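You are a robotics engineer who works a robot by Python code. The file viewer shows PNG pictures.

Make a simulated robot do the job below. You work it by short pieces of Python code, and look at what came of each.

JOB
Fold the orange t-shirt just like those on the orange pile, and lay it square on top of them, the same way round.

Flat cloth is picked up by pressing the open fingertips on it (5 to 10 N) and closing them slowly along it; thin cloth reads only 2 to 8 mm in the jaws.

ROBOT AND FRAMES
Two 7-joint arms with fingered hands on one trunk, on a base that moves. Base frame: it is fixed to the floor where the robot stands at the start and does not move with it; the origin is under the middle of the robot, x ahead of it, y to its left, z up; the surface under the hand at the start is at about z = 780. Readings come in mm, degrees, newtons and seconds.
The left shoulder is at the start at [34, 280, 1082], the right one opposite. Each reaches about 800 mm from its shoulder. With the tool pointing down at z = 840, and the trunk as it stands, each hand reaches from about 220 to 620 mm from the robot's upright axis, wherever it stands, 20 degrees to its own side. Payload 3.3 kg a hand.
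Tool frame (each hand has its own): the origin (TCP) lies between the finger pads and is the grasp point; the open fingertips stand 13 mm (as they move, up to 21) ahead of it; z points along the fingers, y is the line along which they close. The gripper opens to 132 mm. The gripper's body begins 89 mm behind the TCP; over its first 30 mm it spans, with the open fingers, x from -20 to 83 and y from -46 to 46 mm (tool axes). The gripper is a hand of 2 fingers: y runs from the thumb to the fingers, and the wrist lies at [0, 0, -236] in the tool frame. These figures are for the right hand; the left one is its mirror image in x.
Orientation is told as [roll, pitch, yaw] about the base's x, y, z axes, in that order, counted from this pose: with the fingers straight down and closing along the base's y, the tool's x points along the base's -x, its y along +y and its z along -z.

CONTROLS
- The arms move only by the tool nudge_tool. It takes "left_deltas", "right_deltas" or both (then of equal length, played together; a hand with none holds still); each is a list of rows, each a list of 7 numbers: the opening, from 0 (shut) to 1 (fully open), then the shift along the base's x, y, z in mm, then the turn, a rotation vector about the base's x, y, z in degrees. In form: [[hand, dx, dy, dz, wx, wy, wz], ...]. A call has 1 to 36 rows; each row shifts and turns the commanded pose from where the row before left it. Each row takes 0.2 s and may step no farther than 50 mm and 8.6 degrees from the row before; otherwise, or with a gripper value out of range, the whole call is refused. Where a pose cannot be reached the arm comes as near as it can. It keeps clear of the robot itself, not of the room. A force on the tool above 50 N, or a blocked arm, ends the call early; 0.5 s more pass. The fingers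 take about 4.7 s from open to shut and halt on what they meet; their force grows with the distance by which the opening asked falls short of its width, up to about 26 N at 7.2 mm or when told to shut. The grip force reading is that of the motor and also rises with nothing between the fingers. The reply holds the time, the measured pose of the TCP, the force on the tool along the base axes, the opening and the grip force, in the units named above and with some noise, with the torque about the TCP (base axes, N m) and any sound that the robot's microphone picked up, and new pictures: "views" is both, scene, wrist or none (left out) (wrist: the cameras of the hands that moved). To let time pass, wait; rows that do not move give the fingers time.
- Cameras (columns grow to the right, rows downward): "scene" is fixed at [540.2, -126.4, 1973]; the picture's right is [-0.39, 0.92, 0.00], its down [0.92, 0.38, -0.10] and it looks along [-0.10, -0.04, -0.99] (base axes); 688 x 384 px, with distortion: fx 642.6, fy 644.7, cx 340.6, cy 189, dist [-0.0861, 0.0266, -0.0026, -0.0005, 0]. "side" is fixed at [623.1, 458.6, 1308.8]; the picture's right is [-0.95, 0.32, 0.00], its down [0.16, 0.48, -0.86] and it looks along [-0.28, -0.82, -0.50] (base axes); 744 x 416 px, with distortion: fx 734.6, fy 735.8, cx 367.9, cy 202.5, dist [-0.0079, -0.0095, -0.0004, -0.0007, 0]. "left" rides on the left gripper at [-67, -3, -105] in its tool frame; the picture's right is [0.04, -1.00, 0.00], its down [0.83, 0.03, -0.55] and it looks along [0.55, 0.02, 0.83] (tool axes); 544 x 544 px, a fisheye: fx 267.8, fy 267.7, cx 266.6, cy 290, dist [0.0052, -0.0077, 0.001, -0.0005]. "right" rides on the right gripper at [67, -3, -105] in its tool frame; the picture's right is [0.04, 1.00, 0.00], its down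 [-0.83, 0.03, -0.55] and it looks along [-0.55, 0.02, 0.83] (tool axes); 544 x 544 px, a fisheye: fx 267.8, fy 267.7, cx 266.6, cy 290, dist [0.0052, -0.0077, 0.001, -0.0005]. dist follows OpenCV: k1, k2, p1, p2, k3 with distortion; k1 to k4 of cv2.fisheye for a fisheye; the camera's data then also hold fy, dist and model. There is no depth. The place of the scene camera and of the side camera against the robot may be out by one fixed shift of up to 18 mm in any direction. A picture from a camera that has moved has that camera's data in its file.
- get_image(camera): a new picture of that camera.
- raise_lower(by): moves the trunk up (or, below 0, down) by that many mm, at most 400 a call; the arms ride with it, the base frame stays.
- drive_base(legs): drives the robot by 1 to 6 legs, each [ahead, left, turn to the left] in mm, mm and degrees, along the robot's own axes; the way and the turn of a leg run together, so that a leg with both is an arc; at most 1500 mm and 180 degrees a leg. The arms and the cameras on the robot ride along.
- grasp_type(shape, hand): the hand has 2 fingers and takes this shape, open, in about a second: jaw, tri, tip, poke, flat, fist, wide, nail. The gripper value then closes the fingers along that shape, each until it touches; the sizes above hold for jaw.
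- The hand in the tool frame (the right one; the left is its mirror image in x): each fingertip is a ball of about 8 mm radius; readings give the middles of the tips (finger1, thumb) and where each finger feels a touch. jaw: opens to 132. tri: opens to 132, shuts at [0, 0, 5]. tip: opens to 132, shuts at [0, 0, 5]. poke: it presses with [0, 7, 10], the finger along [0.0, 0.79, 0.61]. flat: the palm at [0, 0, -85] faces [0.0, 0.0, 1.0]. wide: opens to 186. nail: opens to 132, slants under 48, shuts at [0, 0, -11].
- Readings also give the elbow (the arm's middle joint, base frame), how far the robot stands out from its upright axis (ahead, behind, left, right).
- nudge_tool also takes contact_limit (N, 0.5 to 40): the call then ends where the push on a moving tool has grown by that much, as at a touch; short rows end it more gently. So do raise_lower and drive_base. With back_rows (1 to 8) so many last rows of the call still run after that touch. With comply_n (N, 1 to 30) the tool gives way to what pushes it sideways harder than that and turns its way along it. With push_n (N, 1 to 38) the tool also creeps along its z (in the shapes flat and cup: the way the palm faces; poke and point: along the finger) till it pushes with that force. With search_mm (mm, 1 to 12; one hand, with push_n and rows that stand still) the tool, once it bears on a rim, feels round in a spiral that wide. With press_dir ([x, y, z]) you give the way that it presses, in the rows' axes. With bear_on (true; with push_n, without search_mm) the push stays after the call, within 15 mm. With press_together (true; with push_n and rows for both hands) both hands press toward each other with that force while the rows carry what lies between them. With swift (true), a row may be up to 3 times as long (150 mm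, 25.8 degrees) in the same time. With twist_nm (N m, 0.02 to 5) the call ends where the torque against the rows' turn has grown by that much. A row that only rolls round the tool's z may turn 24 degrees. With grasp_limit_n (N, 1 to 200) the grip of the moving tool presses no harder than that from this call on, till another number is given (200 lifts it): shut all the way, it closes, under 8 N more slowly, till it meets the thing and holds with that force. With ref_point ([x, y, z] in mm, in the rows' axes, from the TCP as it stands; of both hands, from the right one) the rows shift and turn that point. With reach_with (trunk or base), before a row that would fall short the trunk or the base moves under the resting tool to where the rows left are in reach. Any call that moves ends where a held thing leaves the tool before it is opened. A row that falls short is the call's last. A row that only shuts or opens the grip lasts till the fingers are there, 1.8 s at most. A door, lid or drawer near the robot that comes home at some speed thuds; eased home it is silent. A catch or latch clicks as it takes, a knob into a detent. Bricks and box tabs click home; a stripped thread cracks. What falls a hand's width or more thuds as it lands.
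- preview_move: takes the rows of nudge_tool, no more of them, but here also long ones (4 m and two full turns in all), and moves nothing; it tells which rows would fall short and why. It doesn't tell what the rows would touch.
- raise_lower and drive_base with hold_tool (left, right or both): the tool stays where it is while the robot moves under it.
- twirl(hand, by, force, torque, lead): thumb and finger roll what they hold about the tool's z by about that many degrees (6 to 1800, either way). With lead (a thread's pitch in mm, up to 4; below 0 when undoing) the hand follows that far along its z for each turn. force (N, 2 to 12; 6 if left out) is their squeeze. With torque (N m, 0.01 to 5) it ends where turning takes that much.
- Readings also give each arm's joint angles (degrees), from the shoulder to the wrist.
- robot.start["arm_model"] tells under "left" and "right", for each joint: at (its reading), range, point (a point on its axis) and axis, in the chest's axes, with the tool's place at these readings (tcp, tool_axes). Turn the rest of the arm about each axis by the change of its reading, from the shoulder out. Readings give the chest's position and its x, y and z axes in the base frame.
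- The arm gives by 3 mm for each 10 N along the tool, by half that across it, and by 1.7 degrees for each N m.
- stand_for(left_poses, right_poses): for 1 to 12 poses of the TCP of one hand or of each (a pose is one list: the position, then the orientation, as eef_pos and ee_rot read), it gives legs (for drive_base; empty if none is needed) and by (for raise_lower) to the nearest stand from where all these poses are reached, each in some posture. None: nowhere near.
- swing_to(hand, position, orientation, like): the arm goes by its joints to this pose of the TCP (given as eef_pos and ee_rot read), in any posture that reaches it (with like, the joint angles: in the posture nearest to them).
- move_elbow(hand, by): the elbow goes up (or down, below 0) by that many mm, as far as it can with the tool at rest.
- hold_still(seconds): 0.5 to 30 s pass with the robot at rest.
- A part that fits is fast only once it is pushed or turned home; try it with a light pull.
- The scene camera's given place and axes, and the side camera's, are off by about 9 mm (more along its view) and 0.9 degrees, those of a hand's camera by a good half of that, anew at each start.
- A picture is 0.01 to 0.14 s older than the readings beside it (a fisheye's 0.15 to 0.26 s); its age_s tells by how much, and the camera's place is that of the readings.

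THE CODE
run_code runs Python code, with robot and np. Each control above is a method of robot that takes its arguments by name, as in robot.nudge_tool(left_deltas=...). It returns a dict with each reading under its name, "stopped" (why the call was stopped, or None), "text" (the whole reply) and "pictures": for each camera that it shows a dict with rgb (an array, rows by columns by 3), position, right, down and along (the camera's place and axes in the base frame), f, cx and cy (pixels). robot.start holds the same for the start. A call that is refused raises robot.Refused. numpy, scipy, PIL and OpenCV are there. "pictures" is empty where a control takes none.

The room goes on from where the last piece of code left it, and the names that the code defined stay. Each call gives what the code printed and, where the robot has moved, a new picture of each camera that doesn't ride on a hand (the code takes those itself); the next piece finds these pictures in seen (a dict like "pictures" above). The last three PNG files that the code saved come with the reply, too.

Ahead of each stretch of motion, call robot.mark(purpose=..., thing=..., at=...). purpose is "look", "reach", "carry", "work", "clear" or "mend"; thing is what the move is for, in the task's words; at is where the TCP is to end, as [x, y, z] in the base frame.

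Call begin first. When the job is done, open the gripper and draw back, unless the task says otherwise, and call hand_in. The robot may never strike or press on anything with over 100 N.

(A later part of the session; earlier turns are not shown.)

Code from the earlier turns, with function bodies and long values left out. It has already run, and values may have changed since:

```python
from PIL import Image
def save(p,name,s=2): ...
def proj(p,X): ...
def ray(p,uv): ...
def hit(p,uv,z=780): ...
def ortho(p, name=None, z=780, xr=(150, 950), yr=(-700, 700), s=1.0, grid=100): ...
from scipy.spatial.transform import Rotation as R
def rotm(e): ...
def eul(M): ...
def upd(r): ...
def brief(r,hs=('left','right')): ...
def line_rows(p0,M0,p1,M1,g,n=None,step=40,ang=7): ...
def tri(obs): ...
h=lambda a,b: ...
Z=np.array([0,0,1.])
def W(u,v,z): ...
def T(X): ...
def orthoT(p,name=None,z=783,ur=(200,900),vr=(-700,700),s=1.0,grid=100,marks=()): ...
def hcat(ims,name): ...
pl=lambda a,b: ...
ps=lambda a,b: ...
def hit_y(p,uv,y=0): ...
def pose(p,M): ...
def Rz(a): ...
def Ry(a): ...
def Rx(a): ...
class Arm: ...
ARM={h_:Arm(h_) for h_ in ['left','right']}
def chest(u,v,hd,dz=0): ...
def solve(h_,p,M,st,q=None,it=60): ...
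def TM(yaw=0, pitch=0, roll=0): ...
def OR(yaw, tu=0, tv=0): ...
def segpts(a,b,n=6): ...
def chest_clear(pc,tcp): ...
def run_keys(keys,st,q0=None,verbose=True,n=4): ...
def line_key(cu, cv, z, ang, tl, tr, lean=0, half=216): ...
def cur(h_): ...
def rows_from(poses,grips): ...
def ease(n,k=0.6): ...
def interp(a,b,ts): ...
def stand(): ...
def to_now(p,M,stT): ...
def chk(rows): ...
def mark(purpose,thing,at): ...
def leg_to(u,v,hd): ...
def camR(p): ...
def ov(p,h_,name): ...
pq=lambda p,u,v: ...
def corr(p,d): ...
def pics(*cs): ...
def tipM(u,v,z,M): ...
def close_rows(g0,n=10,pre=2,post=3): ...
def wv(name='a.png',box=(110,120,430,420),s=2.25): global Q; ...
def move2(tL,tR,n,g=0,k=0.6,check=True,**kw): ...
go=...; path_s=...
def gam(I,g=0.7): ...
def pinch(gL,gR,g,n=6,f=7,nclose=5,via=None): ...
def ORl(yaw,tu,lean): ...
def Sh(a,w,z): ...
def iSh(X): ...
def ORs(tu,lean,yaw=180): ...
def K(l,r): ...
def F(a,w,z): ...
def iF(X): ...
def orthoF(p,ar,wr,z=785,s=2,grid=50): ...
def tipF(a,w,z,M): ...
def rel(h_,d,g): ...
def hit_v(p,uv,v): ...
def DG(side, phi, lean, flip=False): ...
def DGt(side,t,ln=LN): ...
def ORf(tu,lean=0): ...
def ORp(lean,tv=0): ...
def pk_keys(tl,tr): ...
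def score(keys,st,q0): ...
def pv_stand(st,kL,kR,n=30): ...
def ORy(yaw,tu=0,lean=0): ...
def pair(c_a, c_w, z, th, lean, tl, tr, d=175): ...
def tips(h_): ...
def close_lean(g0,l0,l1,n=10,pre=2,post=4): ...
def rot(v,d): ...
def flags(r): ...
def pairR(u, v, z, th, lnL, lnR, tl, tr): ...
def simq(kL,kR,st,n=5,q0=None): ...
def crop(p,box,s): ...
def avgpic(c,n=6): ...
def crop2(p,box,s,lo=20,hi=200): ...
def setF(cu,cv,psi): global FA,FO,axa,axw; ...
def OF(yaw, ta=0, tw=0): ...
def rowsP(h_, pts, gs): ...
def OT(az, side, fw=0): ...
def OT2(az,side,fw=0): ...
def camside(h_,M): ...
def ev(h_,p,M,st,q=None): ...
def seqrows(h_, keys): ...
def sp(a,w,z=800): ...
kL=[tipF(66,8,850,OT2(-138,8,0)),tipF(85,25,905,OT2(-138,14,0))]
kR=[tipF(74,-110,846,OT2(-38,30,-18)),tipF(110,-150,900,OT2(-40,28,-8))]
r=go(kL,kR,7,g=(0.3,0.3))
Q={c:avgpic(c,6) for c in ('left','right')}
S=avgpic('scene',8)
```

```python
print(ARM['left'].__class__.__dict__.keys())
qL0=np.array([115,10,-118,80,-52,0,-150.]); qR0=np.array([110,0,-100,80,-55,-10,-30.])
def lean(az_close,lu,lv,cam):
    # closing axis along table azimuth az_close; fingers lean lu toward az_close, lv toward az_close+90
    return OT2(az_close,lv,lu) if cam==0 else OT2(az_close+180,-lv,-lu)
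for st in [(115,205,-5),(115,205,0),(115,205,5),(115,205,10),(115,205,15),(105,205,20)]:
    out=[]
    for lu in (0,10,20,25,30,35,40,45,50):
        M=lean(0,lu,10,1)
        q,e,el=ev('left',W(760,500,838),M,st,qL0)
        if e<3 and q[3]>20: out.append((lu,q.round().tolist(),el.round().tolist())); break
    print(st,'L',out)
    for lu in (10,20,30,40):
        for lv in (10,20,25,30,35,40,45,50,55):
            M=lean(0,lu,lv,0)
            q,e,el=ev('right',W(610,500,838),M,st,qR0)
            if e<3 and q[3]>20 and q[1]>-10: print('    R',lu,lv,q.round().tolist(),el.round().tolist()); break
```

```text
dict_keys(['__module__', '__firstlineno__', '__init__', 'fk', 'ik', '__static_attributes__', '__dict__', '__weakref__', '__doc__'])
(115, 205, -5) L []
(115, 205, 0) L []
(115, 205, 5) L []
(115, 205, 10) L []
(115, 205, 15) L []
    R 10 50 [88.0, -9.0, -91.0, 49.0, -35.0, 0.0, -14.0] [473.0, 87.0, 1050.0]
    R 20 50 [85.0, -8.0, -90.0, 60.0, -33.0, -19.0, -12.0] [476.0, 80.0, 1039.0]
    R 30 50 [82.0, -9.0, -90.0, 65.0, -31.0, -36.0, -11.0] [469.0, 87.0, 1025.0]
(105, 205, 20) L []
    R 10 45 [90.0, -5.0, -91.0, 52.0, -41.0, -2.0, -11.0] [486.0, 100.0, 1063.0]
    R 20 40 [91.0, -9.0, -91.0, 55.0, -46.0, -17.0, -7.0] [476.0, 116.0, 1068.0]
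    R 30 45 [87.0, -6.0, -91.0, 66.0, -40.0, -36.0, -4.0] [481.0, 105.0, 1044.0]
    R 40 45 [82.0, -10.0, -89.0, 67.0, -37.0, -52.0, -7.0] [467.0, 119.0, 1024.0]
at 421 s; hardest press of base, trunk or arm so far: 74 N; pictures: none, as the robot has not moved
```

```python
qL1=np.array([100,0,-110,60,-45,0,10.])
for st in [(115,205,5),(115,205,10),(115,205,15),(105,205,20),(100,205,25),(97,205,30)]:
    print(st)
    for lv in (0,15,30):
      for lu in (10,20,25,30,35,40,45,50,55,60,65,70):
        M=lean(0,lu,lv,0)
        q,e,el=ev('left',W(760,500,838),M,st,qL1)
        if e<3 and q[3]>20 and q[1]>-10: print('  L',lu,lv,q.round().tolist(),el.round().tolist()); break
    for lu in (20,30):
        for lv in (10,20,25,30,35,40,45,50,55,60):
            M=lean(0,lu,lv,0)
            q,e,el=ev('right',W(610,500,838),M,st,qR0)
            if e<3 and q[3]>20 and q[1]>-10: print('    R',lu,lv,q.round().tolist(),el.round().tolist()); break
```

```text
(115, 205, 5)
  L 25 0 [102.0, 0.0, -133.0, 24.0, -52.0, 30.0, -54.0] [417.0, 492.0, 1106.0]
  L 30 15 [103.0, 1.0, -121.0, 36.0, -60.0, 2.0, -58.0] [416.0, 491.0, 1113.0]
  L 35 30 [101.0, -3.0, -120.0, 41.0, -64.0, -17.0, -58.0] [417.0, 473.0, 1101.0]
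(115, 205, 10)
  L 30 0 [101.0, -5.0, -135.0, 22.0, -45.0, 29.0, -50.0] [393.0, 490.0, 1096.0]
  L 35 15 [100.0, -5.0, -119.0, 32.0, -55.0, -2.0, -61.0] [392.0, 489.0, 1100.0]
  L 40 30 [98.0, -6.0, -115.0, 38.0, -58.0, -23.0, -66.0] [393.0, 480.0, 1088.0]
(115, 205, 15)
  L 40 0 [100.0, -1.0, -119.0, 36.0, -41.0, 6.0, -55.0] [365.0, 530.0, 1097.0]
  L 45 15 [99.0, -2.0, -117.0, 44.0, -44.0, -14.0, -60.0] [366.0, 523.0, 1095.0]
  L 45 30 [94.0, -9.0, -110.0, 35.0, -50.0, -28.0, -75.0] [369.0, 486.0, 1072.0]
    R 20 50 [85.0, -8.0, -90.0, 60.0, -33.0, -19.0, -12.0] [476.0, 80.0, 1039.0]
    R 30 50 [82.0, -9.0, -90.0, 65.0, -31.0, -36.0, -11.0] [469.0, 87.0, 1025.0]
(105, 205, 20)
  L 50 0 [95.0, -5.0, -117.0, 33.0, -29.0, -1.0, -59.0] [330.0, 528.0, 1072.0]
  L 55 15 [93.0, -5.0, -115.0, 41.0, -30.0, -20.0, -69.0] [330.0, 529.0, 1066.0]
  L 55 30 [89.0, -10.0, -108.0, 36.0, -32.0, -32.0, -87.0] [332.0, 504.0, 1048.0]
    R 20 40 [91.0, -9.0, -91.0, 55.0, -46.0, -17.0, -7.0] [476.0, 116.0, 1068.0]
    R 30 45 [87.0, -6.0, -91.0, 66.0, -40.0, -36.0, -4.0] [481.0, 105.0, 1044.0]
(100, 205, 25)
  L 65 0 [86.0, -8.0, -115.0, 33.0, -10.0, -11.0, -67.0] [295.0, 534.0, 1030.0]
  L 70 15 [83.0, -8.0, -115.0, 36.0, -4.0, -22.0, -84.0] [292.0, 531.0, 1016.0]
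    R 20 35 [94.0, -5.0, -92.0, 57.0, -53.0, -17.0, -2.0] [488.0, 135.0, 1082.0]
    R 30 35 [92.0, -7.0, -91.0, 61.0, -55.0, -33.0, 3.0] [481.0, 144.0, 1071.0]
(97, 205, 30)
    R 20 25 [101.0, -9.0, -102.0, 50.0, -61.0, -7.0, 4.0] [476.0, 181.0, 1112.0]
    R 30 30 [98.0, -5.0, -98.0, 64.0, -61.0, -28.0, 13.0] [489.0, 169.0, 1096.0]
at 421 s; hardest press of base, trunk or arm so far: 74 N; pictures: none, as the robot has not moved
```

```python
pL,ML=cur('left'); cam=Q['left']
def tool_pt(uv,xplane):
    o=ML.T@(cam['position']-pL); d=ML.T@ray(cam,np.array(uv)/1.5); t=(xplane-o[0])/d[0]; return (o+t*d).round(1)
for nm,uv,x in [('tip13',(395,410),0),('dip13',(322,419),-10),('pip13',(237,490),-12),('base13',(240,700),-12),('dip13b',(495,420),-10),('pip13b',(603,470),-12),('base13b',(612,675),-12),
              ('tip39',(330,410),0),('dip39',(262,423),-10),('pip39',(192,497),-12),('dip39b',(543,418),-10),('pip39b',(650,482),-12)]:
    print(nm,tool_pt(uv,x))
# does another trunk height give more reach? (preview only)
s0=stand()
for d in (700,740,780,820,860):
    p=W(s0[0],s0[1],0)+Rz(s0[2]+9.6)@np.array([d,200,840]); M=OT2(s0[2],0,0)
    t=robot.preview_move(left_deltas=rows_from([cur('left'),(cur('left')[0],OT2(-70,0,0)),(p,M)],0.3))['text']
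    print(d,t[:420].replace('\n',' | '))
```

```text
tip13 [0.  4.7 6.3]
dip13 [-10.   23.8 -14. ]
pip13 [-12.   37.5 -44.8]
base13 [-12.   24.8 -88.9]
dip13b [-10.  -21.8 -17.9]
pip13b [-12.  -41.4 -43. ]
base13b [-12.  -26.  -87.7]
tip39 [ 0.  26.1  8.2]
dip39 [-10.   40.8 -14.6]
pip39 [-12.   47.9 -47.1]
dip39b [-10.  -35.2 -17.7]
pip39b [-12.  -51.4 -48.3]
700 left hand would fall short: row 2 (row 2: joint 3 at its end (1 is at the shoulder); short by 182.0 mm and 43.0 degrees; no clear posture reaches the last pose from here; it does with the base 200.0 mm ahead and 0.0 to the left; with reach_with the robot looks for a place from which the rows are in reach) | left fingertips at the last pose, as now bent (base frame): [[597.0, 432.0, 835.0], [652.0, 437.0, 835.0]]
740 left hand would fall short: row 2 (row 2: joint 3 at its end (1 is at the shoulder); short by 223.0 mm and 46.0 degrees; no clear posture reaches the last pose from here; it does with the base 200.0 mm ahead and 0.0 to the left; with reach_with the robot looks for a place from which the rows are in reach) | left fingertips at the last pose, as now bent (base frame): [[637.0, 435.0, 835.0], [692.0, 441.0, 835.0]]
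780 left hand would fall short: row 2 (row 2: joint 3 at its end (1 is at the shoulder); short by 263.0 mm and 49.0 degrees; no clear posture reaches the last pose from here; it does with the base 300.0 mm ahead and 0.0 to the left; with reach_with the robot looks for a place from which the rows are in reach) | left fingertips at the last pose, as now bent (base frame): [[677.0, 439.0, 835.0], [731.0, 444.0, 835.0]]
820 left hand would fall short: row 2 (row 2: joint 3 at its end (1 is at the shoulder); short by 303.0 mm and 51.0 degrees; no clear posture reaches the last pose from here; it does with the base 300.0 mm ahead and 0.0 to the left; with reach_with the robot looks for a place from which the rows are in reach) | left fingertips at the last pose, as now bent (base frame): [[716.0, 443.0, 835.0], [771.0, 448.0, 835.0]]
860 left hand would fall short: row 2 (row 2: joint 3 at its end (1 is at the shoulder); short by 343.0 mm and 52.0 degrees; no clear posture reaches the last pose from here; it does with the base 450.0 mm ahead and 0.0 to the left; with reach_with the robot looks for a place from which the rows are in reach) | left fingertips at the last pose, as now bent (base frame): [[756.0, 446.0, 835.0], [811.0, 452.0, 835.0]]
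at 421 s; hardest press of base, trunk or arm so far: 74 N; pictures: scene, side
```

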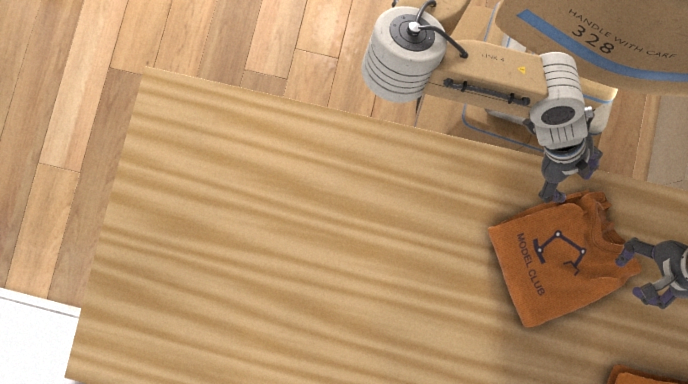

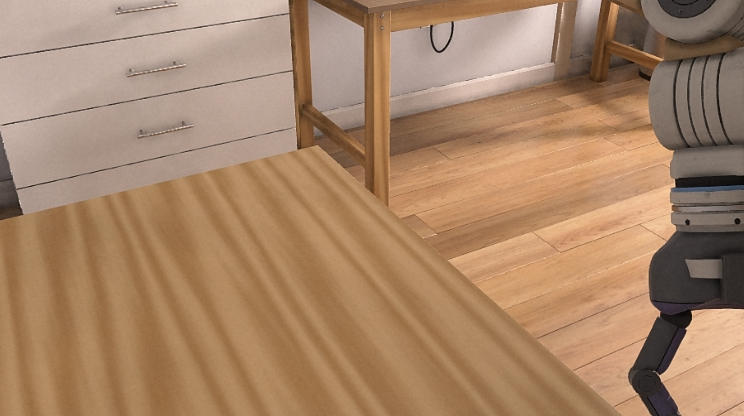

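```python
def hand_sph(h_,p,M,w=0):
    s=-1 if h_=='left' else 1; o=w/2
    L=[]
    def cap(a,b,r,n=4): 
        for t in np.linspace(0,1,n): L.append(np.r_[np.array(a)*(1-t)+np.array(b)*t,r])
    for sg in (1,-1):
        tip=(0,sg*(8.5+o),5); dip=(0,sg*(23+0.8*o),-16); pip=(0,sg*(40+0.5*o),-45); b=(0,sg*26,-88)
        cap(tip,dip,9,3); cap(dip,pip,11,4); cap(pip,b,13,4)
    cap((0,-26,-110),(0,26,-110),23,4); cap((s*20,0,-104),(s*68,0,-104),16,4); cap((0,0,-135),(0,0,-190),38,3); cap((0,0,-215),(0,0,-250),52,2)
    L=np.array(L); L[:,:3]=L[:,:3]@M.T+p; return L
def arm_sph(pts):
    L=[np.r_[pts[5]*(1-t)+pts[3]*t,52] for t in np.linspace(0,1,8)]; return np.array(L)
def clear(A,B): return (np.linalg.norm(A[:,None,:3]-B[None,:,:3],axis=2)-A[:,None,3]-B[None,:,3]).min()
def pair(PL,PR,st,qL=qL1,qR=qR0,w=0):
    st4=tuple(st[:3])+(0,)
    ql,e1,e2,ptl,_=solve('left',PL[0],PL[1],st4,qL,60); qr,f1,f2,ptr,_=solve('right',PR[0],PR[1],st4,qR,60)
    HL=hand_sph('left',*PL,w); HR=hand_sph('right',*PR,w)
    c=clear(np.vstack([HL,arm_sph(ptl)]),np.vstack([HR,arm_sph(ptr)]))
    return dict(eL=round(e1+5*e2,1),eR=round(f1+5*f2,1),qL=ql.round(),qR=qr.round(),clr=round(c),elb=T(ptl[3]).round(),lowL=round((HL[22:,2]-HL[22:,3]).min()),lowR=round((HR[22:,2]-HR[22:,3]).min()))
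print('C')
for hd in (12,15,18,20):
    st=(115 if hd<=15 else 115-2*(hd-15),205,hd)
    for lvL in (0,-15):
      for luL in range(20,60,5):
        q,e,el=ev('left',W(748,503,855),lean(0,luL,lvL,0),st,qL1)
        if e<3 and q[3]>22 and q[1]>-9: break
      for luR in (15,25):
        for lvR in range(20,70,5):
            q,e,el=ev('right',W(623,485,855),lean(0,luR,lvR,0),st,qR0)
            if e<3 and q[3]>22 and q[1]>-9: break
        print(st,(luL,lvL),(luR,lvR),pair((W(748,503,855),lean(0,luL,lvL,0)),(W(623,485,855),lean(0,luR,lvR,0)),st))
print('A')
for hd in (8,12,16,20):
    st=(115 if hd<=15 else 115-2*(hd-15),190,hd)
    for luL in range(20,70,5):
        q,e,el=ev('left',W(748,503,855),lean(0,luL,0,0),st,qL1)
        if e<3 and q[3]>22 and q[1]>-9: break
    for lvR in (0,20):
      for luR in range(20,80,5):
        q,e,el=ev('right',W(748,345,855),lean(0,luR,lvR,0),st,qR0)
        if e<3 and q[3]>22 and q[1]>-9: break
      print(st,luL,(luR,lvR),pair((W(748,503,855),lean(0,luL,0,0)),(W(748,345,855),lean(0,luR,lvR,0)),st))
```

```text
C
(115, 205, 12) (30, 0) (15, 55) {'eL': np.float64(0.0), 'eR': np.float64(0.0), 'qL': array([ 103.,   -6., -132.,   24.,  -47.,   28.,  -52.]), 'qR': array([ 86.,  -7., -90.,  56., -30.,  -6., -15.]), 'clr': 38, 'elb': array([ 382.,  495., 1109.]), 'lowL': 914, 'lowR': 841}
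(115, 205, 12) (30, 0) (25, 55) {'eL': np.float64(0.0), 'eR': np.float64(0.0), 'qL': array([ 103.,   -6., -132.,   24.,  -47.,   28.,  -52.]), 'qR': array([ 84.,  -7., -90.,  64., -26., -24., -13.]), 'clr': 42, 'elb': array([ 382.,  495., 1109.]), 'lowL': 914, 'lowR': 837}
(115, 205, 12) (30, -15) (15, 55) {'eL': np.float64(0.0), 'eR': np.float64(0.0), 'qL': array([ 102.,    2., -126.,   26.,  -40.,   35.,  -50.]), 'qR': array([ 86.,  -7., -90.,  56., -30.,  -6., -15.]), 'clr': 40, 'elb': array([ 378.,  535., 1105.]), 'lowL': 908, 'lowR': 841}
(115, 205, 12) (30, -15) (25, 55) {'eL': np.float64(0.0), 'eR': np.float64(0.0), 'qL': array([ 102.,    2., -126.,   26.,  -40.,   35.,  -50.]), 'qR': array([ 84.,  -7., -90.,  64., -26., -24., -13.]), 'clr': 43, 'elb': array([ 378.,  535., 1105.]), 'lowL': 908, 'lowR': 837}
(115, 205, 15) (35, 0) (15, 50) {'eL': np.float64(0.0), 'eR': np.float64(0.0), 'qL': array([ 102.,   -5., -122.,   29.,  -47.,   17.,  -56.]), 'qR': array([ 89.,  -5., -90.,  58., -36.,  -8., -12.]), 'clr': 34, 'elb': array([ 366.,  511., 1108.]), 'lowL': 907, 'lowR': 851}
(115, 205, 15) (35, 0) (25, 50) {'eL': np.float64(0.0), 'eR': np.float64(0.0), 'qL': array([ 102.,   -5., -122.,   29.,  -47.,   17.,  -56.]), 'qR': array([ 87.,  -5., -90.,  66., -34., -26.,  -8.]), 'clr': 38, 'elb': array([ 366.,  511., 1108.]), 'lowL': 907, 'lowR': 847}
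(115, 205, 15) (35, -15) (15, 50) {'eL': np.float64(0.0), 'eR': np.float64(0.0), 'qL': array([ 101.,    3., -121.,   32.,  -37.,   26.,  -50.]), 'qR': array([ 89.,  -5., -90.,  58., -36.,  -8., -12.]), 'clr': 37, 'elb': array([ 360.,  549., 1104.]), 'lowL': 904, 'lowR': 851}
(115, 205, 15) (35, -15) (25, 50) {'eL': np.float64(0.0), 'eR': np.float64(0.0), 'qL': array([ 101.,    3., -121.,   32.,  -37.,   26.,  -50.]), 'qR': array([ 87.,  -5., -90.,  66., -34., -26.,  -8.]), 'clr': 40, 'elb': array([ 360.,  549., 1104.]), 'lowL': 904, 'lowR': 847}
(109, 205, 18) (40, 0) (15, 45) {'eL': np.float64(0.0), 'eR': np.float64(0.0), 'qL': array([ 100.,   -8., -122.,   28.,  -41.,   14.,  -56.]), 'qR': array([ 92.,  -4., -90.,  57., -42.,  -8.,  -9.]), 'clr': 28, 'elb': array([ 346.,  510., 1098.]), 'lowL': 900, 'lowR': 862}
(109, 205, 18) (40, 0) (25, 40) {'eL': np.float64(0.0), 'eR': np.float64(0.0), 'qL': array([ 100.,   -8., -122.,   28.,  -41.,   14.,  -56.]), 'qR': array([ 92.,  -9., -90.,  58., -48., -23.,  -5.]), 'clr': 26, 'elb': array([ 346.,  510., 1098.]), 'lowL': 900, 'lowR': 867}
(109, 205, 18) (40, -15) (15, 45) {'eL': np.float64(0.0), 'eR': np.float64(0.0), 'qL': array([  99.,   -1., -121.,   29.,  -31.,   23.,  -49.]), 'qR': array([ 92.,  -4., -90.,  57., -42.,  -8.,  -9.]), 'clr': 34, 'elb': array([ 341.,  544., 1093.]), 'lowL': 897, 'lowR': 862}
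(109, 205, 18) (40, -15) (25, 40) {'eL': np.float64(0.0), 'eR': np.float64(0.0), 'qL': array([  99.,   -1., -121.,   29.,  -31.,   23.,  -49.]), 'qR': array([ 92.,  -9., -90.,  58., -48., -23.,  -5.]), 'clr': 36, 'elb': array([ 341.,  544., 1093.]), 'lowL': 897, 'lowR': 867}
(105, 205, 20) (45, 0) (15, 40) {'eL': np.float64(0.0), 'eR': np.float64(0.0), 'qL': array([  99.,   -7., -119.,   32.,  -36.,    6.,  -57.]), 'qR': array([ 95.,  -6., -91.,  53., -48.,  -6.,  -8.]), 'clr': 19, 'elb': array([ 331.,  522., 1092.]), 'lowL': 891, 'lowR': 872}
(105, 205, 20) (45, 0) (25, 40) {'eL': np.float64(0.0), 'eR': np.float64(0.0), 'qL': array([  99.,   -7., -119.,   32.,  -36.,    6.,  -57.]), 'qR': array([ 93.,  -6., -91.,  61., -48., -24.,  -3.]), 'clr': 20, 'elb': array([ 331.,  522., 1092.]), 'lowL': 891, 'lowR': 867}
(105, 205, 20) (45, -15) (15, 40) {'eL': np.float64(0.0), 'eR': np.float64(0.0), 'qL': array([  98.,   -1., -119.,   33.,  -27.,   17.,  -48.]), 'qR': array([ 95.,  -6., -91.,  53., -48.,  -6.,  -8.]), 'clr': 29, 'elb': array([ 326.,  551., 1086.]), 'lowL': 889, 'lowR': 872}
(105, 205, 20) (45, -15) (25, 40) {'eL': np.float64(0.0), 'eR': np.float64(0.0), 'qL': array([  98.,   -1., -119.,   33.,  -27.,   17.,  -48.]), 'qR': array([ 93.,  -6., -91.,  61., -48., -24.,  -3.]), 'clr': 30, 'elb': array([ 326.,  551., 1086.]), 'lowL': 889, 'lowR': 867}
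A
(115, 190, 8) 25 (75, 0) {'eL': np.float64(0.0), 'eR': np.float64(28.0), 'qL': array([ 104.,   -2., -138.,   23.,  -49.,   37.,  -52.]), 'qR': array([ 72., -21., -96.,  41.,  11., -68., -92.]), 'clr': 116, 'elb': array([ 401.,  483., 1113.]), 'lowL': 921, 'lowR': 835}
(115, 190, 8) 25 (75, 20) {'eL': np.float64(0.0), 'eR': np.float64(8.5), 'qL': array([ 104.,   -2., -138.,   23.,  -49.,   37.,  -52.]), 'qR': array([  73.,  -21., -100.,   40.,    6.,  -64.,  -65.]), 'clr': 128, 'elb': array([ 401.,  483., 1113.]), 'lowL': 921, 'lowR': 835}
(115, 190, 12) 30 (75, 0) {'eL': np.float64(0.0), 'eR': np.float64(4.1), 'qL': array([ 103.,   -4., -132.,   23.,  -47.,   29.,  -54.]), 'qR': array([ 74., -21., -97.,  38.,   3., -71., -83.]), 'clr': 112, 'elb': array([ 382.,  488., 1108.]), 'lowL': 914, 'lowR': 835}
(115, 190, 12) 30 (75, 20) {'eL': np.float64(0.0), 'eR': np.float64(0.0), 'qL': array([ 103.,   -4., -132.,   23.,  -47.,   29.,  -54.]), 'qR': array([  78.,  -16., -102.,   46.,   -7.,  -69.,  -49.]), 'clr': 124, 'elb': array([ 382.,  488., 1108.]), 'lowL': 914, 'lowR': 835}
(113, 190, 16) 35 (75, 0) {'eL': np.float64(0.0), 'eR': np.float64(0.0), 'qL': array([ 101.,   -8., -132.,   22.,  -41.,   26.,  -52.]), 'qR': array([ 77., -15., -98.,  46., -13., -76., -65.]), 'clr': 107, 'elb': array([ 361.,  488., 1099.]), 'lowL': 907, 'lowR': 835}
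(113, 190, 16) 35 (45, 20) {'eL': np.float64(0.0), 'eR': np.float64(0.0), 'qL': array([ 101.,   -8., -132.,   22.,  -41.,   26.,  -52.]), 'qR': array([ 94.,  -8., -95.,  48., -54., -34., -18.]), 'clr': 111, 'elb': array([ 361.,  488., 1099.]), 'lowL': 907, 'lowR': 885}
(105, 190, 20) 45 (75, 0) {'eL': np.float64(0.0), 'eR': np.float64(0.0), 'qL': array([  99.,   -5., -119.,   31.,  -35.,    7.,  -58.]), 'qR': array([ 81., -11., -99.,  49., -32., -77., -47.]), 'clr': 89, 'elb': array([ 330.,  514., 1092.]), 'lowL': 891, 'lowR': 835}
(105, 190, 20) 45 (30, 20) {'eL': np.float64(0.0), 'eR': np.float64(0.0), 'qL': array([  99.,   -5., -119.,   31.,  -35.,    7.,  -58.]), 'qR': array([ 101.,   -6., -104.,   37.,  -57.,   -4.,  -18.]), 'clr': 123, 'elb': array([ 330.,  514., 1092.]), 'lowL': 891, 'lowR': 900}
at 421 s; hardest press of base, trunk or arm so far: 74 N; pictures: none, as the robot has not moved
```

```python
def best(h_,p,st,q0,lus,lvs,cost,q2min=-7):
    B=None
    for lu in lus:
        for lv in lvs:
            c=cost(lu,lv)
            if B is not None and c>=B[0]: continue
            q,e,el=ev(h_,p,lean(0,lu,lv,0),st,q0)
            if e<2 and q[3]>24 and q[1]>q2min and el[1]<575: B=(c,lu,lv,q.round().tolist(),el.round().tolist())
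    return B
for hd in (0,5,10,14):
    st=(115,205,hd); print(st)
    for v,z in [(325,1030),(380,965),(440,905)]:
        print('  ',v,'L',best('left',W(748,v,z),st,qL1,range(10,75,5),range(-45,20,15),lambda a,b:np.hypot(a,b)),'\n       R',best('right',W(623,v-8,z-12),st,qR0,range(5,40,10),range(0,70,10),lambda a,b:np.hypot(a,b)))
print('pick-up')
for st in [stand()[:3],(0,150,-5),(20,180,0),(20,120,5)]:
    for sL,sR in [(0,15),(0,25),(-10,25)]:
        print(np.round(st),sL,sR,pair(tipF(70,38,797,OT2(35,sL,-14)),tipF(85,-110,797,OT2(35,sR,14)),st,np.array([120,10,-118,90,-52,10,35.]),np.array([110,10,-100,115,-55,-10,120.]),w=40))
```

```text
(115, 205, 0)
   325 L (np.float64(29.154759474226502), 25, -15, [126.0, -7.0, -137.0, 30.0, -52.0, 53.0, -29.0], [405.0, 431.0, 1214.0]) 
       R (np.float64(42.720018726587654), 15, 40, [117.0, -4.0, -91.0, 59.0, -55.0, 20.0, -7.0], [415.0, -28.0, 1196.0])
   380 L (np.float64(25.0), 20, -15, [118.0, -0.0, -133.0, 29.0, -57.0, 50.0, -41.0], [423.0, 464.0, 1184.0]) 
       R (np.float64(52.20153254455275), 15, 50, [101.0, -5.0, -86.0, 62.0, -44.0, 6.0, -11.0], [435.0, -23.0, 1120.0])
   440 L (np.float64(20.0), 20, 0, [113.0, -0.0, -133.0, 30.0, -64.0, 36.0, -51.0], [431.0, 462.0, 1158.0]) 
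       R None
(115, 205, 5)
   325 L (np.float64(38.07886552931954), 35, -15, [126.0, -4.0, -119.0, 44.0, -54.0, 27.0, -29.0], [381.0, 466.0, 1221.0]) 
       R (np.float64(33.54101966249684), 15, 30, [126.0, -6.0, -103.0, 58.0, -56.0, 29.0, -1.0], [413.0, 7.0, 1230.0])
   380 L (np.float64(29.154759474226502), 25, -15, [117.0, -4.0, -130.0, 29.0, -52.0, 45.0, -38.0], [400.0, 466.0, 1178.0]) 
       R (np.float64(42.720018726587654), 15, 40, [108.0, -5.0, -89.0, 61.0, -54.0, 7.0, -7.0], [447.0, 7.0, 1151.0])
   440 L (np.float64(25.0), 20, -15, [110.0, -1.0, -141.0, 25.0, -42.0, 54.0, -38.0], [412.0, 490.0, 1141.0]) 
       R (np.float64(61.84658438426491), 15, 60, [87.0, -3.0, -87.0, 64.0, -29.0, -3.0, -16.0], [456.0, -4.0, 1046.0])
(115, 205, 10)
   325 L (np.float64(46.09772228646444), 35, -30, [121.0, -1.0, -116.0, 43.0, -40.0, 31.0, -22.0], [367.0, 500.0, 1202.0]) 
       R (np.float64(30.4138126514911), 5, 30, [127.0, -3.0, -110.0, 53.0, -56.0, 44.0, -4.0], [435.0, 18.0, 1231.0])
   380 L (np.float64(38.07886552931954), 35, -15, [118.0, -1.0, -119.0, 46.0, -47.0, 22.0, -33.0], [373.0, 506.0, 1186.0]) 
       R (np.float64(39.05124837953327), 25, 30, [117.0, -6.0, -98.0, 70.0, -59.0, -1.0, 9.0], [449.0, 38.0, 1190.0])
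   440 L (np.float64(33.54101966249684), 30, -15, [110.0, 3.0, -120.0, 38.0, -47.0, 28.0, -44.0], [383.0, 525.0, 1148.0]) 
       R (np.float64(50.24937810560445), 5, 50, [95.0, -5.0, -89.0, 51.0, -42.0, 14.0, -15.0], [473.0, 35.0, 1087.0])
(115, 205, 14)
   325 L (np.float64(50.0), 40, -30, [120.0, -5.0, -114.0, 43.0, -37.0, 25.0, -21.0], [350.0, 498.0, 1195.0]) 
       R (np.float64(25.0), 15, 20, [135.0, -4.0, -116.0, 65.0, -58.0, 35.0, 6.0], [426.0, 37.0, 1262.0])
   380 L (np.float64(42.720018726587654), 40, -15, [116.0, -4.0, -117.0, 47.0, -43.0, 16.0, -32.0], [356.0, 507.0, 1179.0]) 
       R (np.float64(30.4138126514911), 5, 30, [117.0, -4.0, -106.0, 53.0, -56.0, 31.0, -3.0], [464.0, 53.0, 1190.0])
   440 L (np.float64(38.07886552931954), 35, -15, [109.0, -0.0, -119.0, 40.0, -41.0, 23.0, -42.0], [363.0, 529.0, 1143.0]) 
       R (np.float64(40.311288741492746), 5, 40, [101.0, -6.0, -94.0, 48.0, -51.0, 16.0, -12.0], [477.0, 68.0, 1117.0])
pick-up
[-26. 177.  -4.] 0 15 {'eL': np.float64(0.0), 'eR': np.float64(0.0), 'qL': array([ 112.,    8., -126.,   69.,  -61.,   42.,   13.]), 'qR': array([ 114.,   -1., -114.,  103.,  -42.,    8.,  -21.]), 'clr': 55, 'elb': array([ 313.,  450., 1154.]), 'lowL': 879, 'lowR': 866}
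[-26. 177.  -4.] 0 25 {'eL': np.float64(0.0), 'eR': np.float64(0.0), 'qL': array([ 112.,    8., -126.,   69.,  -61.,   42.,   13.]), 'qR': array([ 111.,    6., -117.,  102.,  -33.,   12.,  -25.]), 'clr': 60, 'elb': array([ 313.,  450., 1154.]), 'lowL': 879, 'lowR': 848}
[-26. 177.  -4.] -10 25 {'eL': np.float64(0.0), 'eR': np.float64(0.0), 'qL': array([ 111.,   21., -119.,   83.,  -55.,   30.,   16.]), 'qR': array([ 111.,    6., -117.,  102.,  -33.,   12.,  -25.]), 'clr': 65, 'elb': array([ 308.,  512., 1151.]), 'lowL': 873, 'lowR': 848}
[  0 150  -5] 0 15 {'eL': np.float64(0.0), 'eR': np.float64(0.0), 'qL': array([ 114.,   18., -124.,   84.,  -60.,   35.,   17.]), 'qR': array([ 112.,   -5., -109.,  103.,  -47.,    5.,  -17.]), 'clr': 55, 'elb': array([ 336.,  468., 1164.]), 'lowL': 879, 'lowR': 866}
[  0 150  -5] 0 25 {'eL': np.float64(0.0), 'eR': np.float64(0.0), 'qL': array([ 114.,   18., -124.,   84.,  -60.,   35.,   17.]), 'qR': array([ 110.,    1., -114.,  103.,  -35.,    8.,  -21.]), 'clr': 60, 'elb': array([ 336.,  468., 1164.]), 'lowL': 879, 'lowR': 848}
[  0 150  -5] -10 25 {'eL': np.float64(0.0), 'eR': np.float64(0.0), 'qL': array([ 113.,   29., -119.,   95.,  -55.,   25.,   18.]), 'qR': array([ 110.,    1., -114.,  103.,  -35.,    8.,  -21.]), 'clr': 65, 'elb': array([ 324.,  524., 1154.]), 'lowL': 873, 'lowR': 848}
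[ 20 180   0] 0 15 {'eL': np.float64(0.0), 'eR': np.float64(0.0), 'qL': array([ 113.,    7., -122.,   79.,  -59.,   38.,   20.]), 'qR': array([ 115.,    3., -112.,  118.,  -45.,   -2.,   -9.]), 'clr': 55, 'elb': array([ 335.,  470., 1163.]), 'lowL': 879, 'lowR': 866}
[ 20 180   0] 0 25 {'eL': np.float64(0.0), 'eR': np.float64(0.0), 'qL': array([ 113.,    7., -122.,   79.,  -59.,   38.,   20.]), 'qR': array([ 110.,   13., -114.,  118.,  -37.,    0.,  -17.]), 'clr': 60, 'elb': array([ 335.,  470., 1163.]), 'lowL': 879, 'lowR': 848}
[ 20 180   0] -10 25 {'eL': np.float64(0.0), 'eR': np.float64(0.0), 'qL': array([ 112.,   18., -118.,   92.,  -52.,   26.,   22.]), 'qR': array([ 110.,   13., -114.,  118.,  -37.,    0.,  -17.]), 'clr': 65, 'elb': array([ 329.,  527., 1158.]), 'lowL': 873, 'lowR': 848}
[ 20 120   5] 0 15 {'eL': np.float64(0.0), 'eR': np.float64(0.0), 'qL': array([ 113.,    7., -125.,   74.,  -61.,   40.,    9.]), 'qR': array([ 113.,   -3., -109.,  112.,  -49.,   -2.,   -3.]), 'clr': 55, 'elb': array([ 309.,  438., 1161.]), 'lowL': 879, 'lowR': 866}
[ 20 120   5] 0 25 {'eL': np.float64(0.0), 'eR': np.float64(0.0), 'qL': array([ 113.,    7., -125.,   74.,  -61.,   40.,    9.]), 'qR': array([ 111.,    5., -113.,  114.,  -36.,   -2.,   -9.]), 'clr': 60, 'elb': array([ 309.,  438., 1161.]), 'lowL': 879, 'lowR': 848}
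[ 20 120   5] -10 25 {'eL': np.float64(0.0), 'eR': np.float64(0.0), 'qL': array([ 112.,   19., -119.,   87.,  -55.,   30.,   11.]), 'qR': array([ 111.,    5., -113.,  114.,  -36.,   -2.,   -9.]), 'clr': 65, 'elb': array([ 296.,  497., 1155.]), 'lowL': 873, 'lowR': 848}
at 421 s; hardest press of base, trunk or arm so far: 74 N; pictures: none, as the robot has not moved
```

```python
MLp=OT2(35,-10,-12); MRp=OT2(35,25,12)
kL=[tipF(84,32,895,OT2(-80,8,-3)),tipF(82,36,870,OT2(-20,0,-8)),tipF(80,37,838,MLp)]
kR=[tipF(104,-140,885,OT2(-15,27,0)),tipF(99,-124,863,OT2(10,26,6)),tipF(95,-112,838,MRp)]
simq(kL,kR,stand())
ss=np.array([0,1/3,2/3,1]); a_=path_s([cur('left')]+kL,ss,ease(26,0.3)); b_=path_s([cur('right')]+kR,ss,ease(26,0.3))
print(min(clear(hand_sph('left',*x,44),hand_sph('right',*y,44)) for x,y in zip(a_,b_)))
mark('reach','orange t-shirt',kL[-1][0])
r=go(kL,kR,26,g=(0.335,0.33),s=ss,k=0.3)
if r:
    flags(r); print(tips('left'),tips('right')); P=pics('scene'); Q={c:avgpic(c,3) for c in ('left','right')}
    hcat([gam(Image.fromarray(Q[c]['rgb']).resize((816,816))) for c in Q],'b.png')
    hcat([orthoF(Q['left'],(-20,180),(-60,110),795,4,25),orthoF(Q['right'],(-20,180),(-180,-10),795,4,25)],'c.png')
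```

```text
l 1 [ 133.    1. -125.   87.  -63.   33.  -83.] 0 0 elb [ 265.  416. 1249.]
l 2 [ 124.   -6. -134.   63.  -67.   53.  -41.] 0 0 elb [ 285.  383. 1205.]
l 3 [ 117.   19. -118.   83.  -58.   32.   18.] 0 0 elb [ 301.  503. 1177.]
r 1 [117.  16. -97. 118. -54.   7.  29.] 0 0 elb [ 250. -177. 1189.]
r 2 [ 114.   13. -102.  109.  -49.   12.    0.] 0 0 elb [ 259. -163. 1175.]
r 3 [ 112.    9. -107.  101.  -44.   18.  -28.] 0 0 elb [ 266. -147. 1162.]
60.448300237807175
t 426.8 stopped None
left [382.4 350.1 843.1] [ 12.2  10.2 134.7] F [0.8, 0.0, 0.3] w 43.2 gf 0.2 q [ 112.   21. -107.   83.  -68.   27.   14.]
right [287.  232.1 842.9] [-11.9 -24.9 134.6] F [-0.4, -0.2, 0.2] w 44.2 gf 0.1 q [ 112.    9. -106.  102.  -45.   18.  -27.]
['hardest press of base, trunk or arm so far: 74 N', 'stops so far: 1']
[array([ 79.4,   8.7, 844.7]), array([ 80.5,  66.7, 832.8])] [array([  91.9, -140.3,  833.4]), array([ 97.1, -81.4, 844.3])]
at 427 s; hardest press of base, trunk or arm so far: 74 N; pictures: scene, side, b.png, c.png
```

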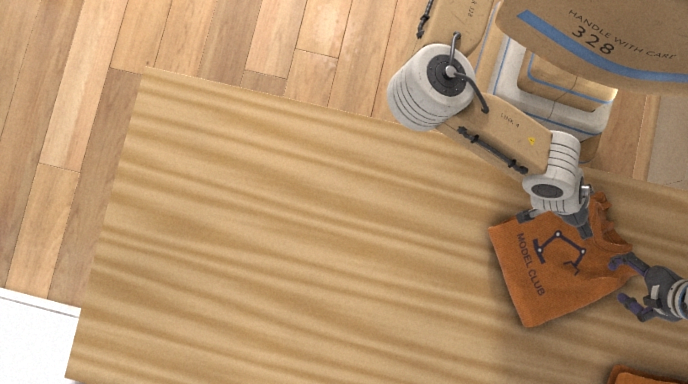

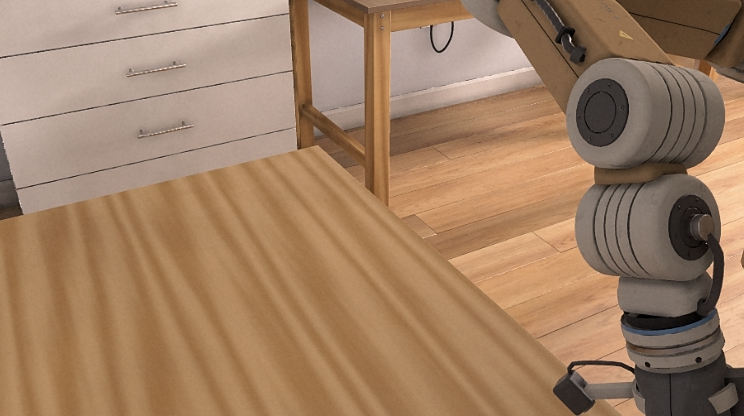

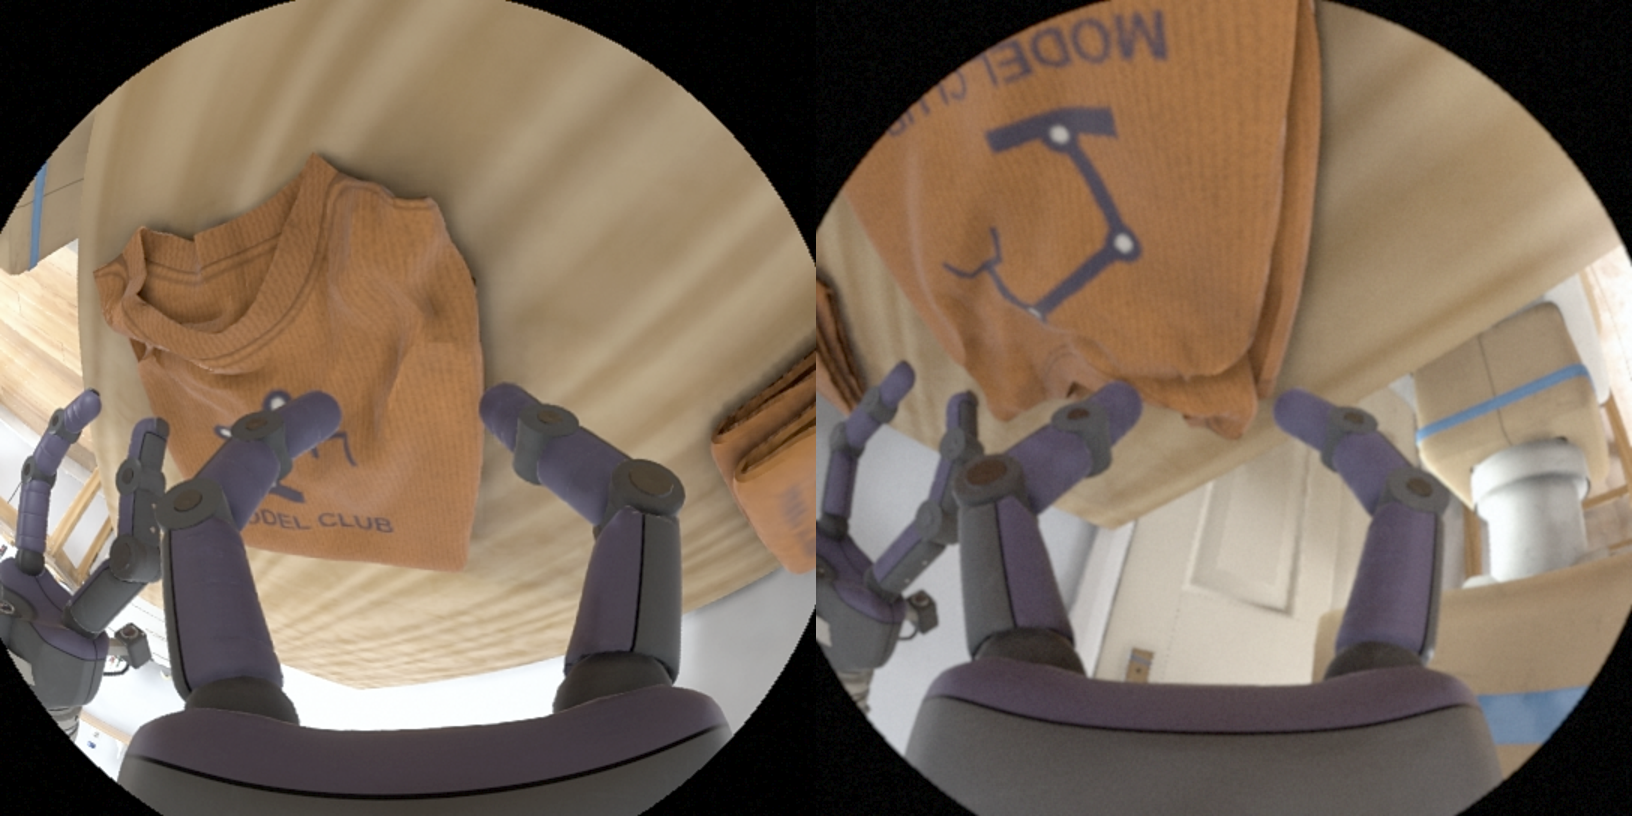

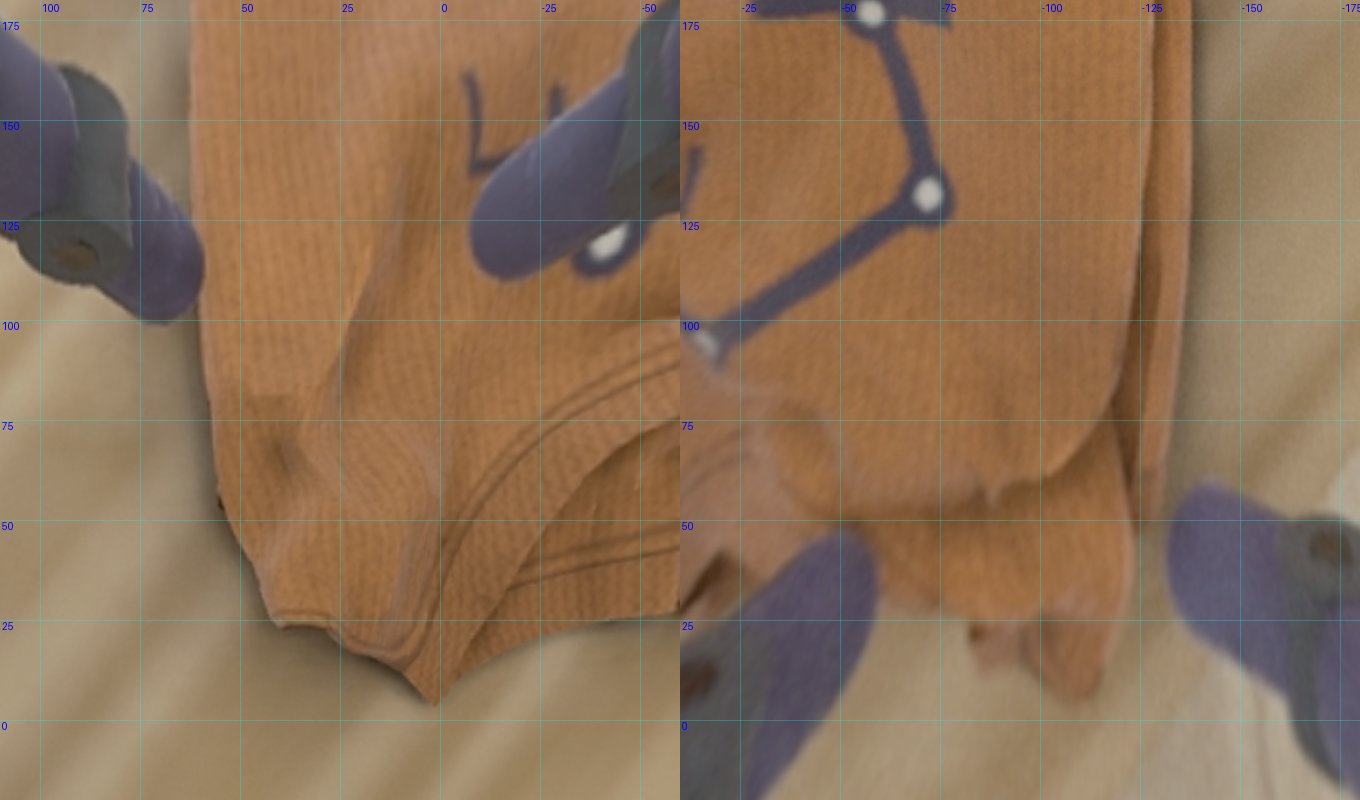

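```python
kL=[tipF(81,36.5,802,MLp)]; kR=[tipF(95,-115,802,MRp)]
mark('reach','orange t-shirt',tipF(81,36.5,794,MLp)[0])
r=go(kL,kR,5,g=(0.335,0.33),contact_limit=6)
r=upd(robot.nudge_tool(left_deltas=[[0.335,0,0,0,0,0,0]]*5,right_deltas=[[0.33,0,0,0,0,0,0]]*5,push_n=8,press_dir=[0,0,-1])); brief(r)
print(tips('left'),tips('right')); print([l for l in r['text'].split('\n') if 'touch' in l or 'torque' in l or 'push' in l])
Q=pics('left','right'); hcat([crop(Q[c],(130,150,410,400),3.2) for c in Q],'b.png')
```

```text
t 428.6 stopped None
left [382.9 348.4 806.4] [ 11.7   9.9 134.4] F [0.8, 0.0, 0.4] w 43.2 gf 0.1 q [ 107.   21. -108.   83.  -66.   23.   14.]
right [284.2 228.  805.9] [-11.9 -24.9 134.6] F [-0.3, -0.2, 0.3] w 44.2 gf 0.0 q [ 108.    9. -109.  102.  -43.   14.  -29.]
t 430.1 stopped None
left [382.9 348.3 799.6] [ 11.2   9.9 134.4] F [1.1, 1.3, 7.5] w 44.5 gf 0.0 q [ 106.   21. -108.   83.  -65.   22.   14.]
right [283.9 228.3 799.5] [-11.6 -25.1 134.5] F [-1.7, -1.4, 9.0] w 44.2 gf 0.1 q [ 107.    9. -110.  101.  -43.   13.  -30.]
[array([ 81. ,   7.8, 800.7]), array([ 83.5,  66.5, 789.6])] [array([  91.7, -144.8,  789.3]), array([ 97.3, -85.5, 800.6])]
['left_torque: [0.2, -0.05, -0.03]', 'left_touch: [-, [-5.1, -33.3, 13.7]]', 'right_torque: [-0.22, 0.11, -0.01]', 'right_touch: [[4.7, 29.6, 14.0], -]']
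at 430 s; hardest press of base, trunk or arm so far: 74 N; pictures: scene, side, b.png
```

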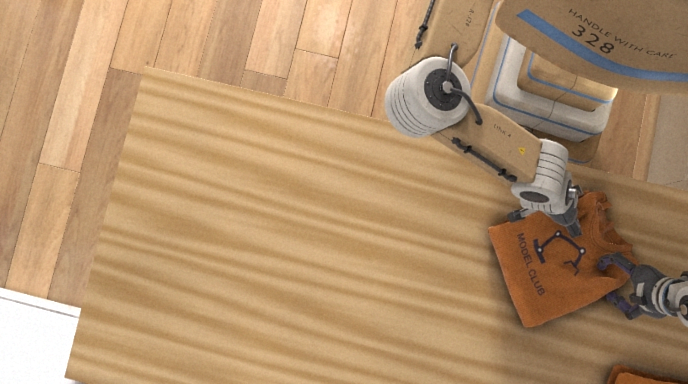

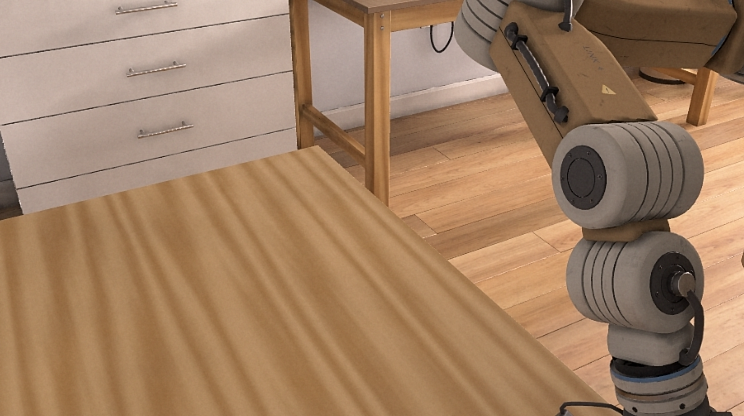

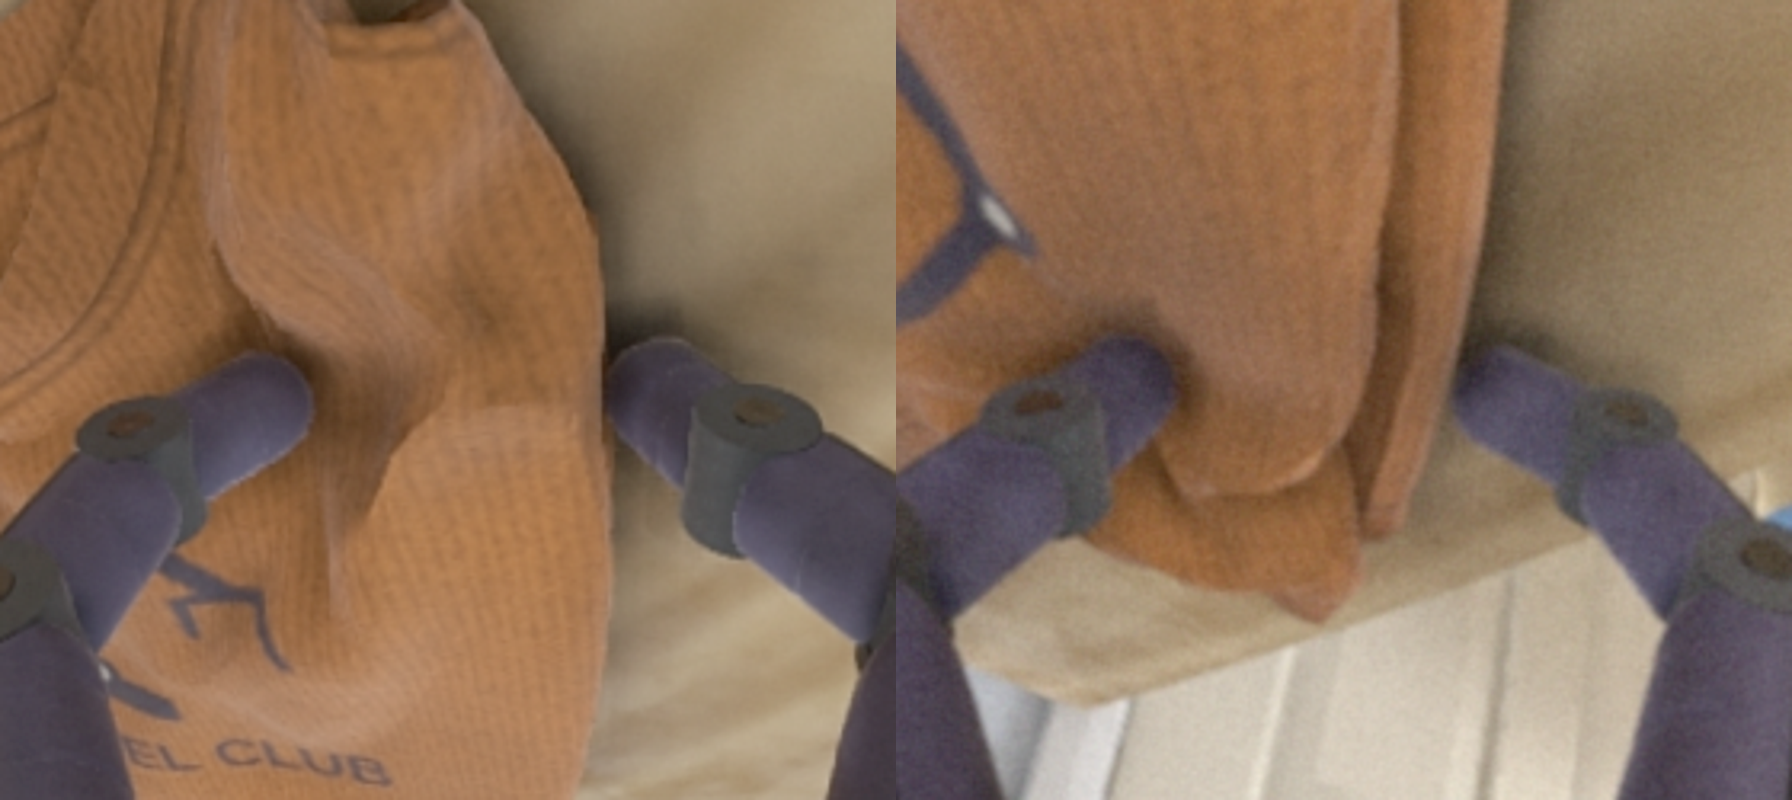

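```python
ML2=OT2(35,-10,-5.5); MR2=OT2(35,25,6)
print('clear',clear(hand_sph('left',*tipF(81,15.5,793,ML2)),hand_sph('right',*tipF(95,-94,793,MR2))))
def tiltrows(M0,M1,g,n=3,dz=-3.0):
    rv=R.from_matrix(M1@M0.T).as_rotvec(degrees=True)/n; d=(-5*M1[:,2]+5*M0[:,2]+dz*Z)/n
    return [[g]+[float(x) for x in d]+[float(x) for x in rv]]*n+[[g,0,0,0,0,0,0]]*3
r=upd(robot.nudge_tool(left_deltas=tiltrows(MLp,ML2,0.335),right_deltas=tiltrows(MRp,MR2,0.33),push_n=8,press_dir=[0,0,-1])); brief(r)
print(tips('left'),tips('right')); print([l for l in r['text'].split('\n') if 'touch' in l or 'torque' in l or 'push' in l])
Q=pics('left','right'); hcat([crop(Q[c],(130,150,410,400),3.2) for c in Q],'b.png')
```

```text
clear 35.102801378763075
t 431.9 stopped None
left [382.1 347.8 797.7] [  5.5  10.1 134.5] F [-0.5, -0.7, 6.2] w 45.2 gf 0.1 q [ 107.   20. -108.   89.  -66.   14.   20.]
right [284.8 229.7 797.9] [ -6.2 -25.1 134.7] F [1.0, -0.3, 6.9] w 44.0 gf 0.1 q [ 107.    5. -110.   93.  -45.   22.  -33.]
[array([ 81.3,   6.9, 795.9]), array([ 81.8,  68.6, 789.8])] [array([  93.2, -145.6,  790.3]), array([ 96.7, -85.1, 797.2])]
['left_torque: [-0.07, 0.16, -0.04]', 'left_touch: [-, [-4.7, -35.1, 13.8]]', 'right_torque: [0.02, -0.05, -0.03]', 'right_touch: [[5.1, 29.3, 13.4], -]']
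at 432 s; hardest press of base, trunk or arm so far: 74 N; pictures: scene, side, b.png
```

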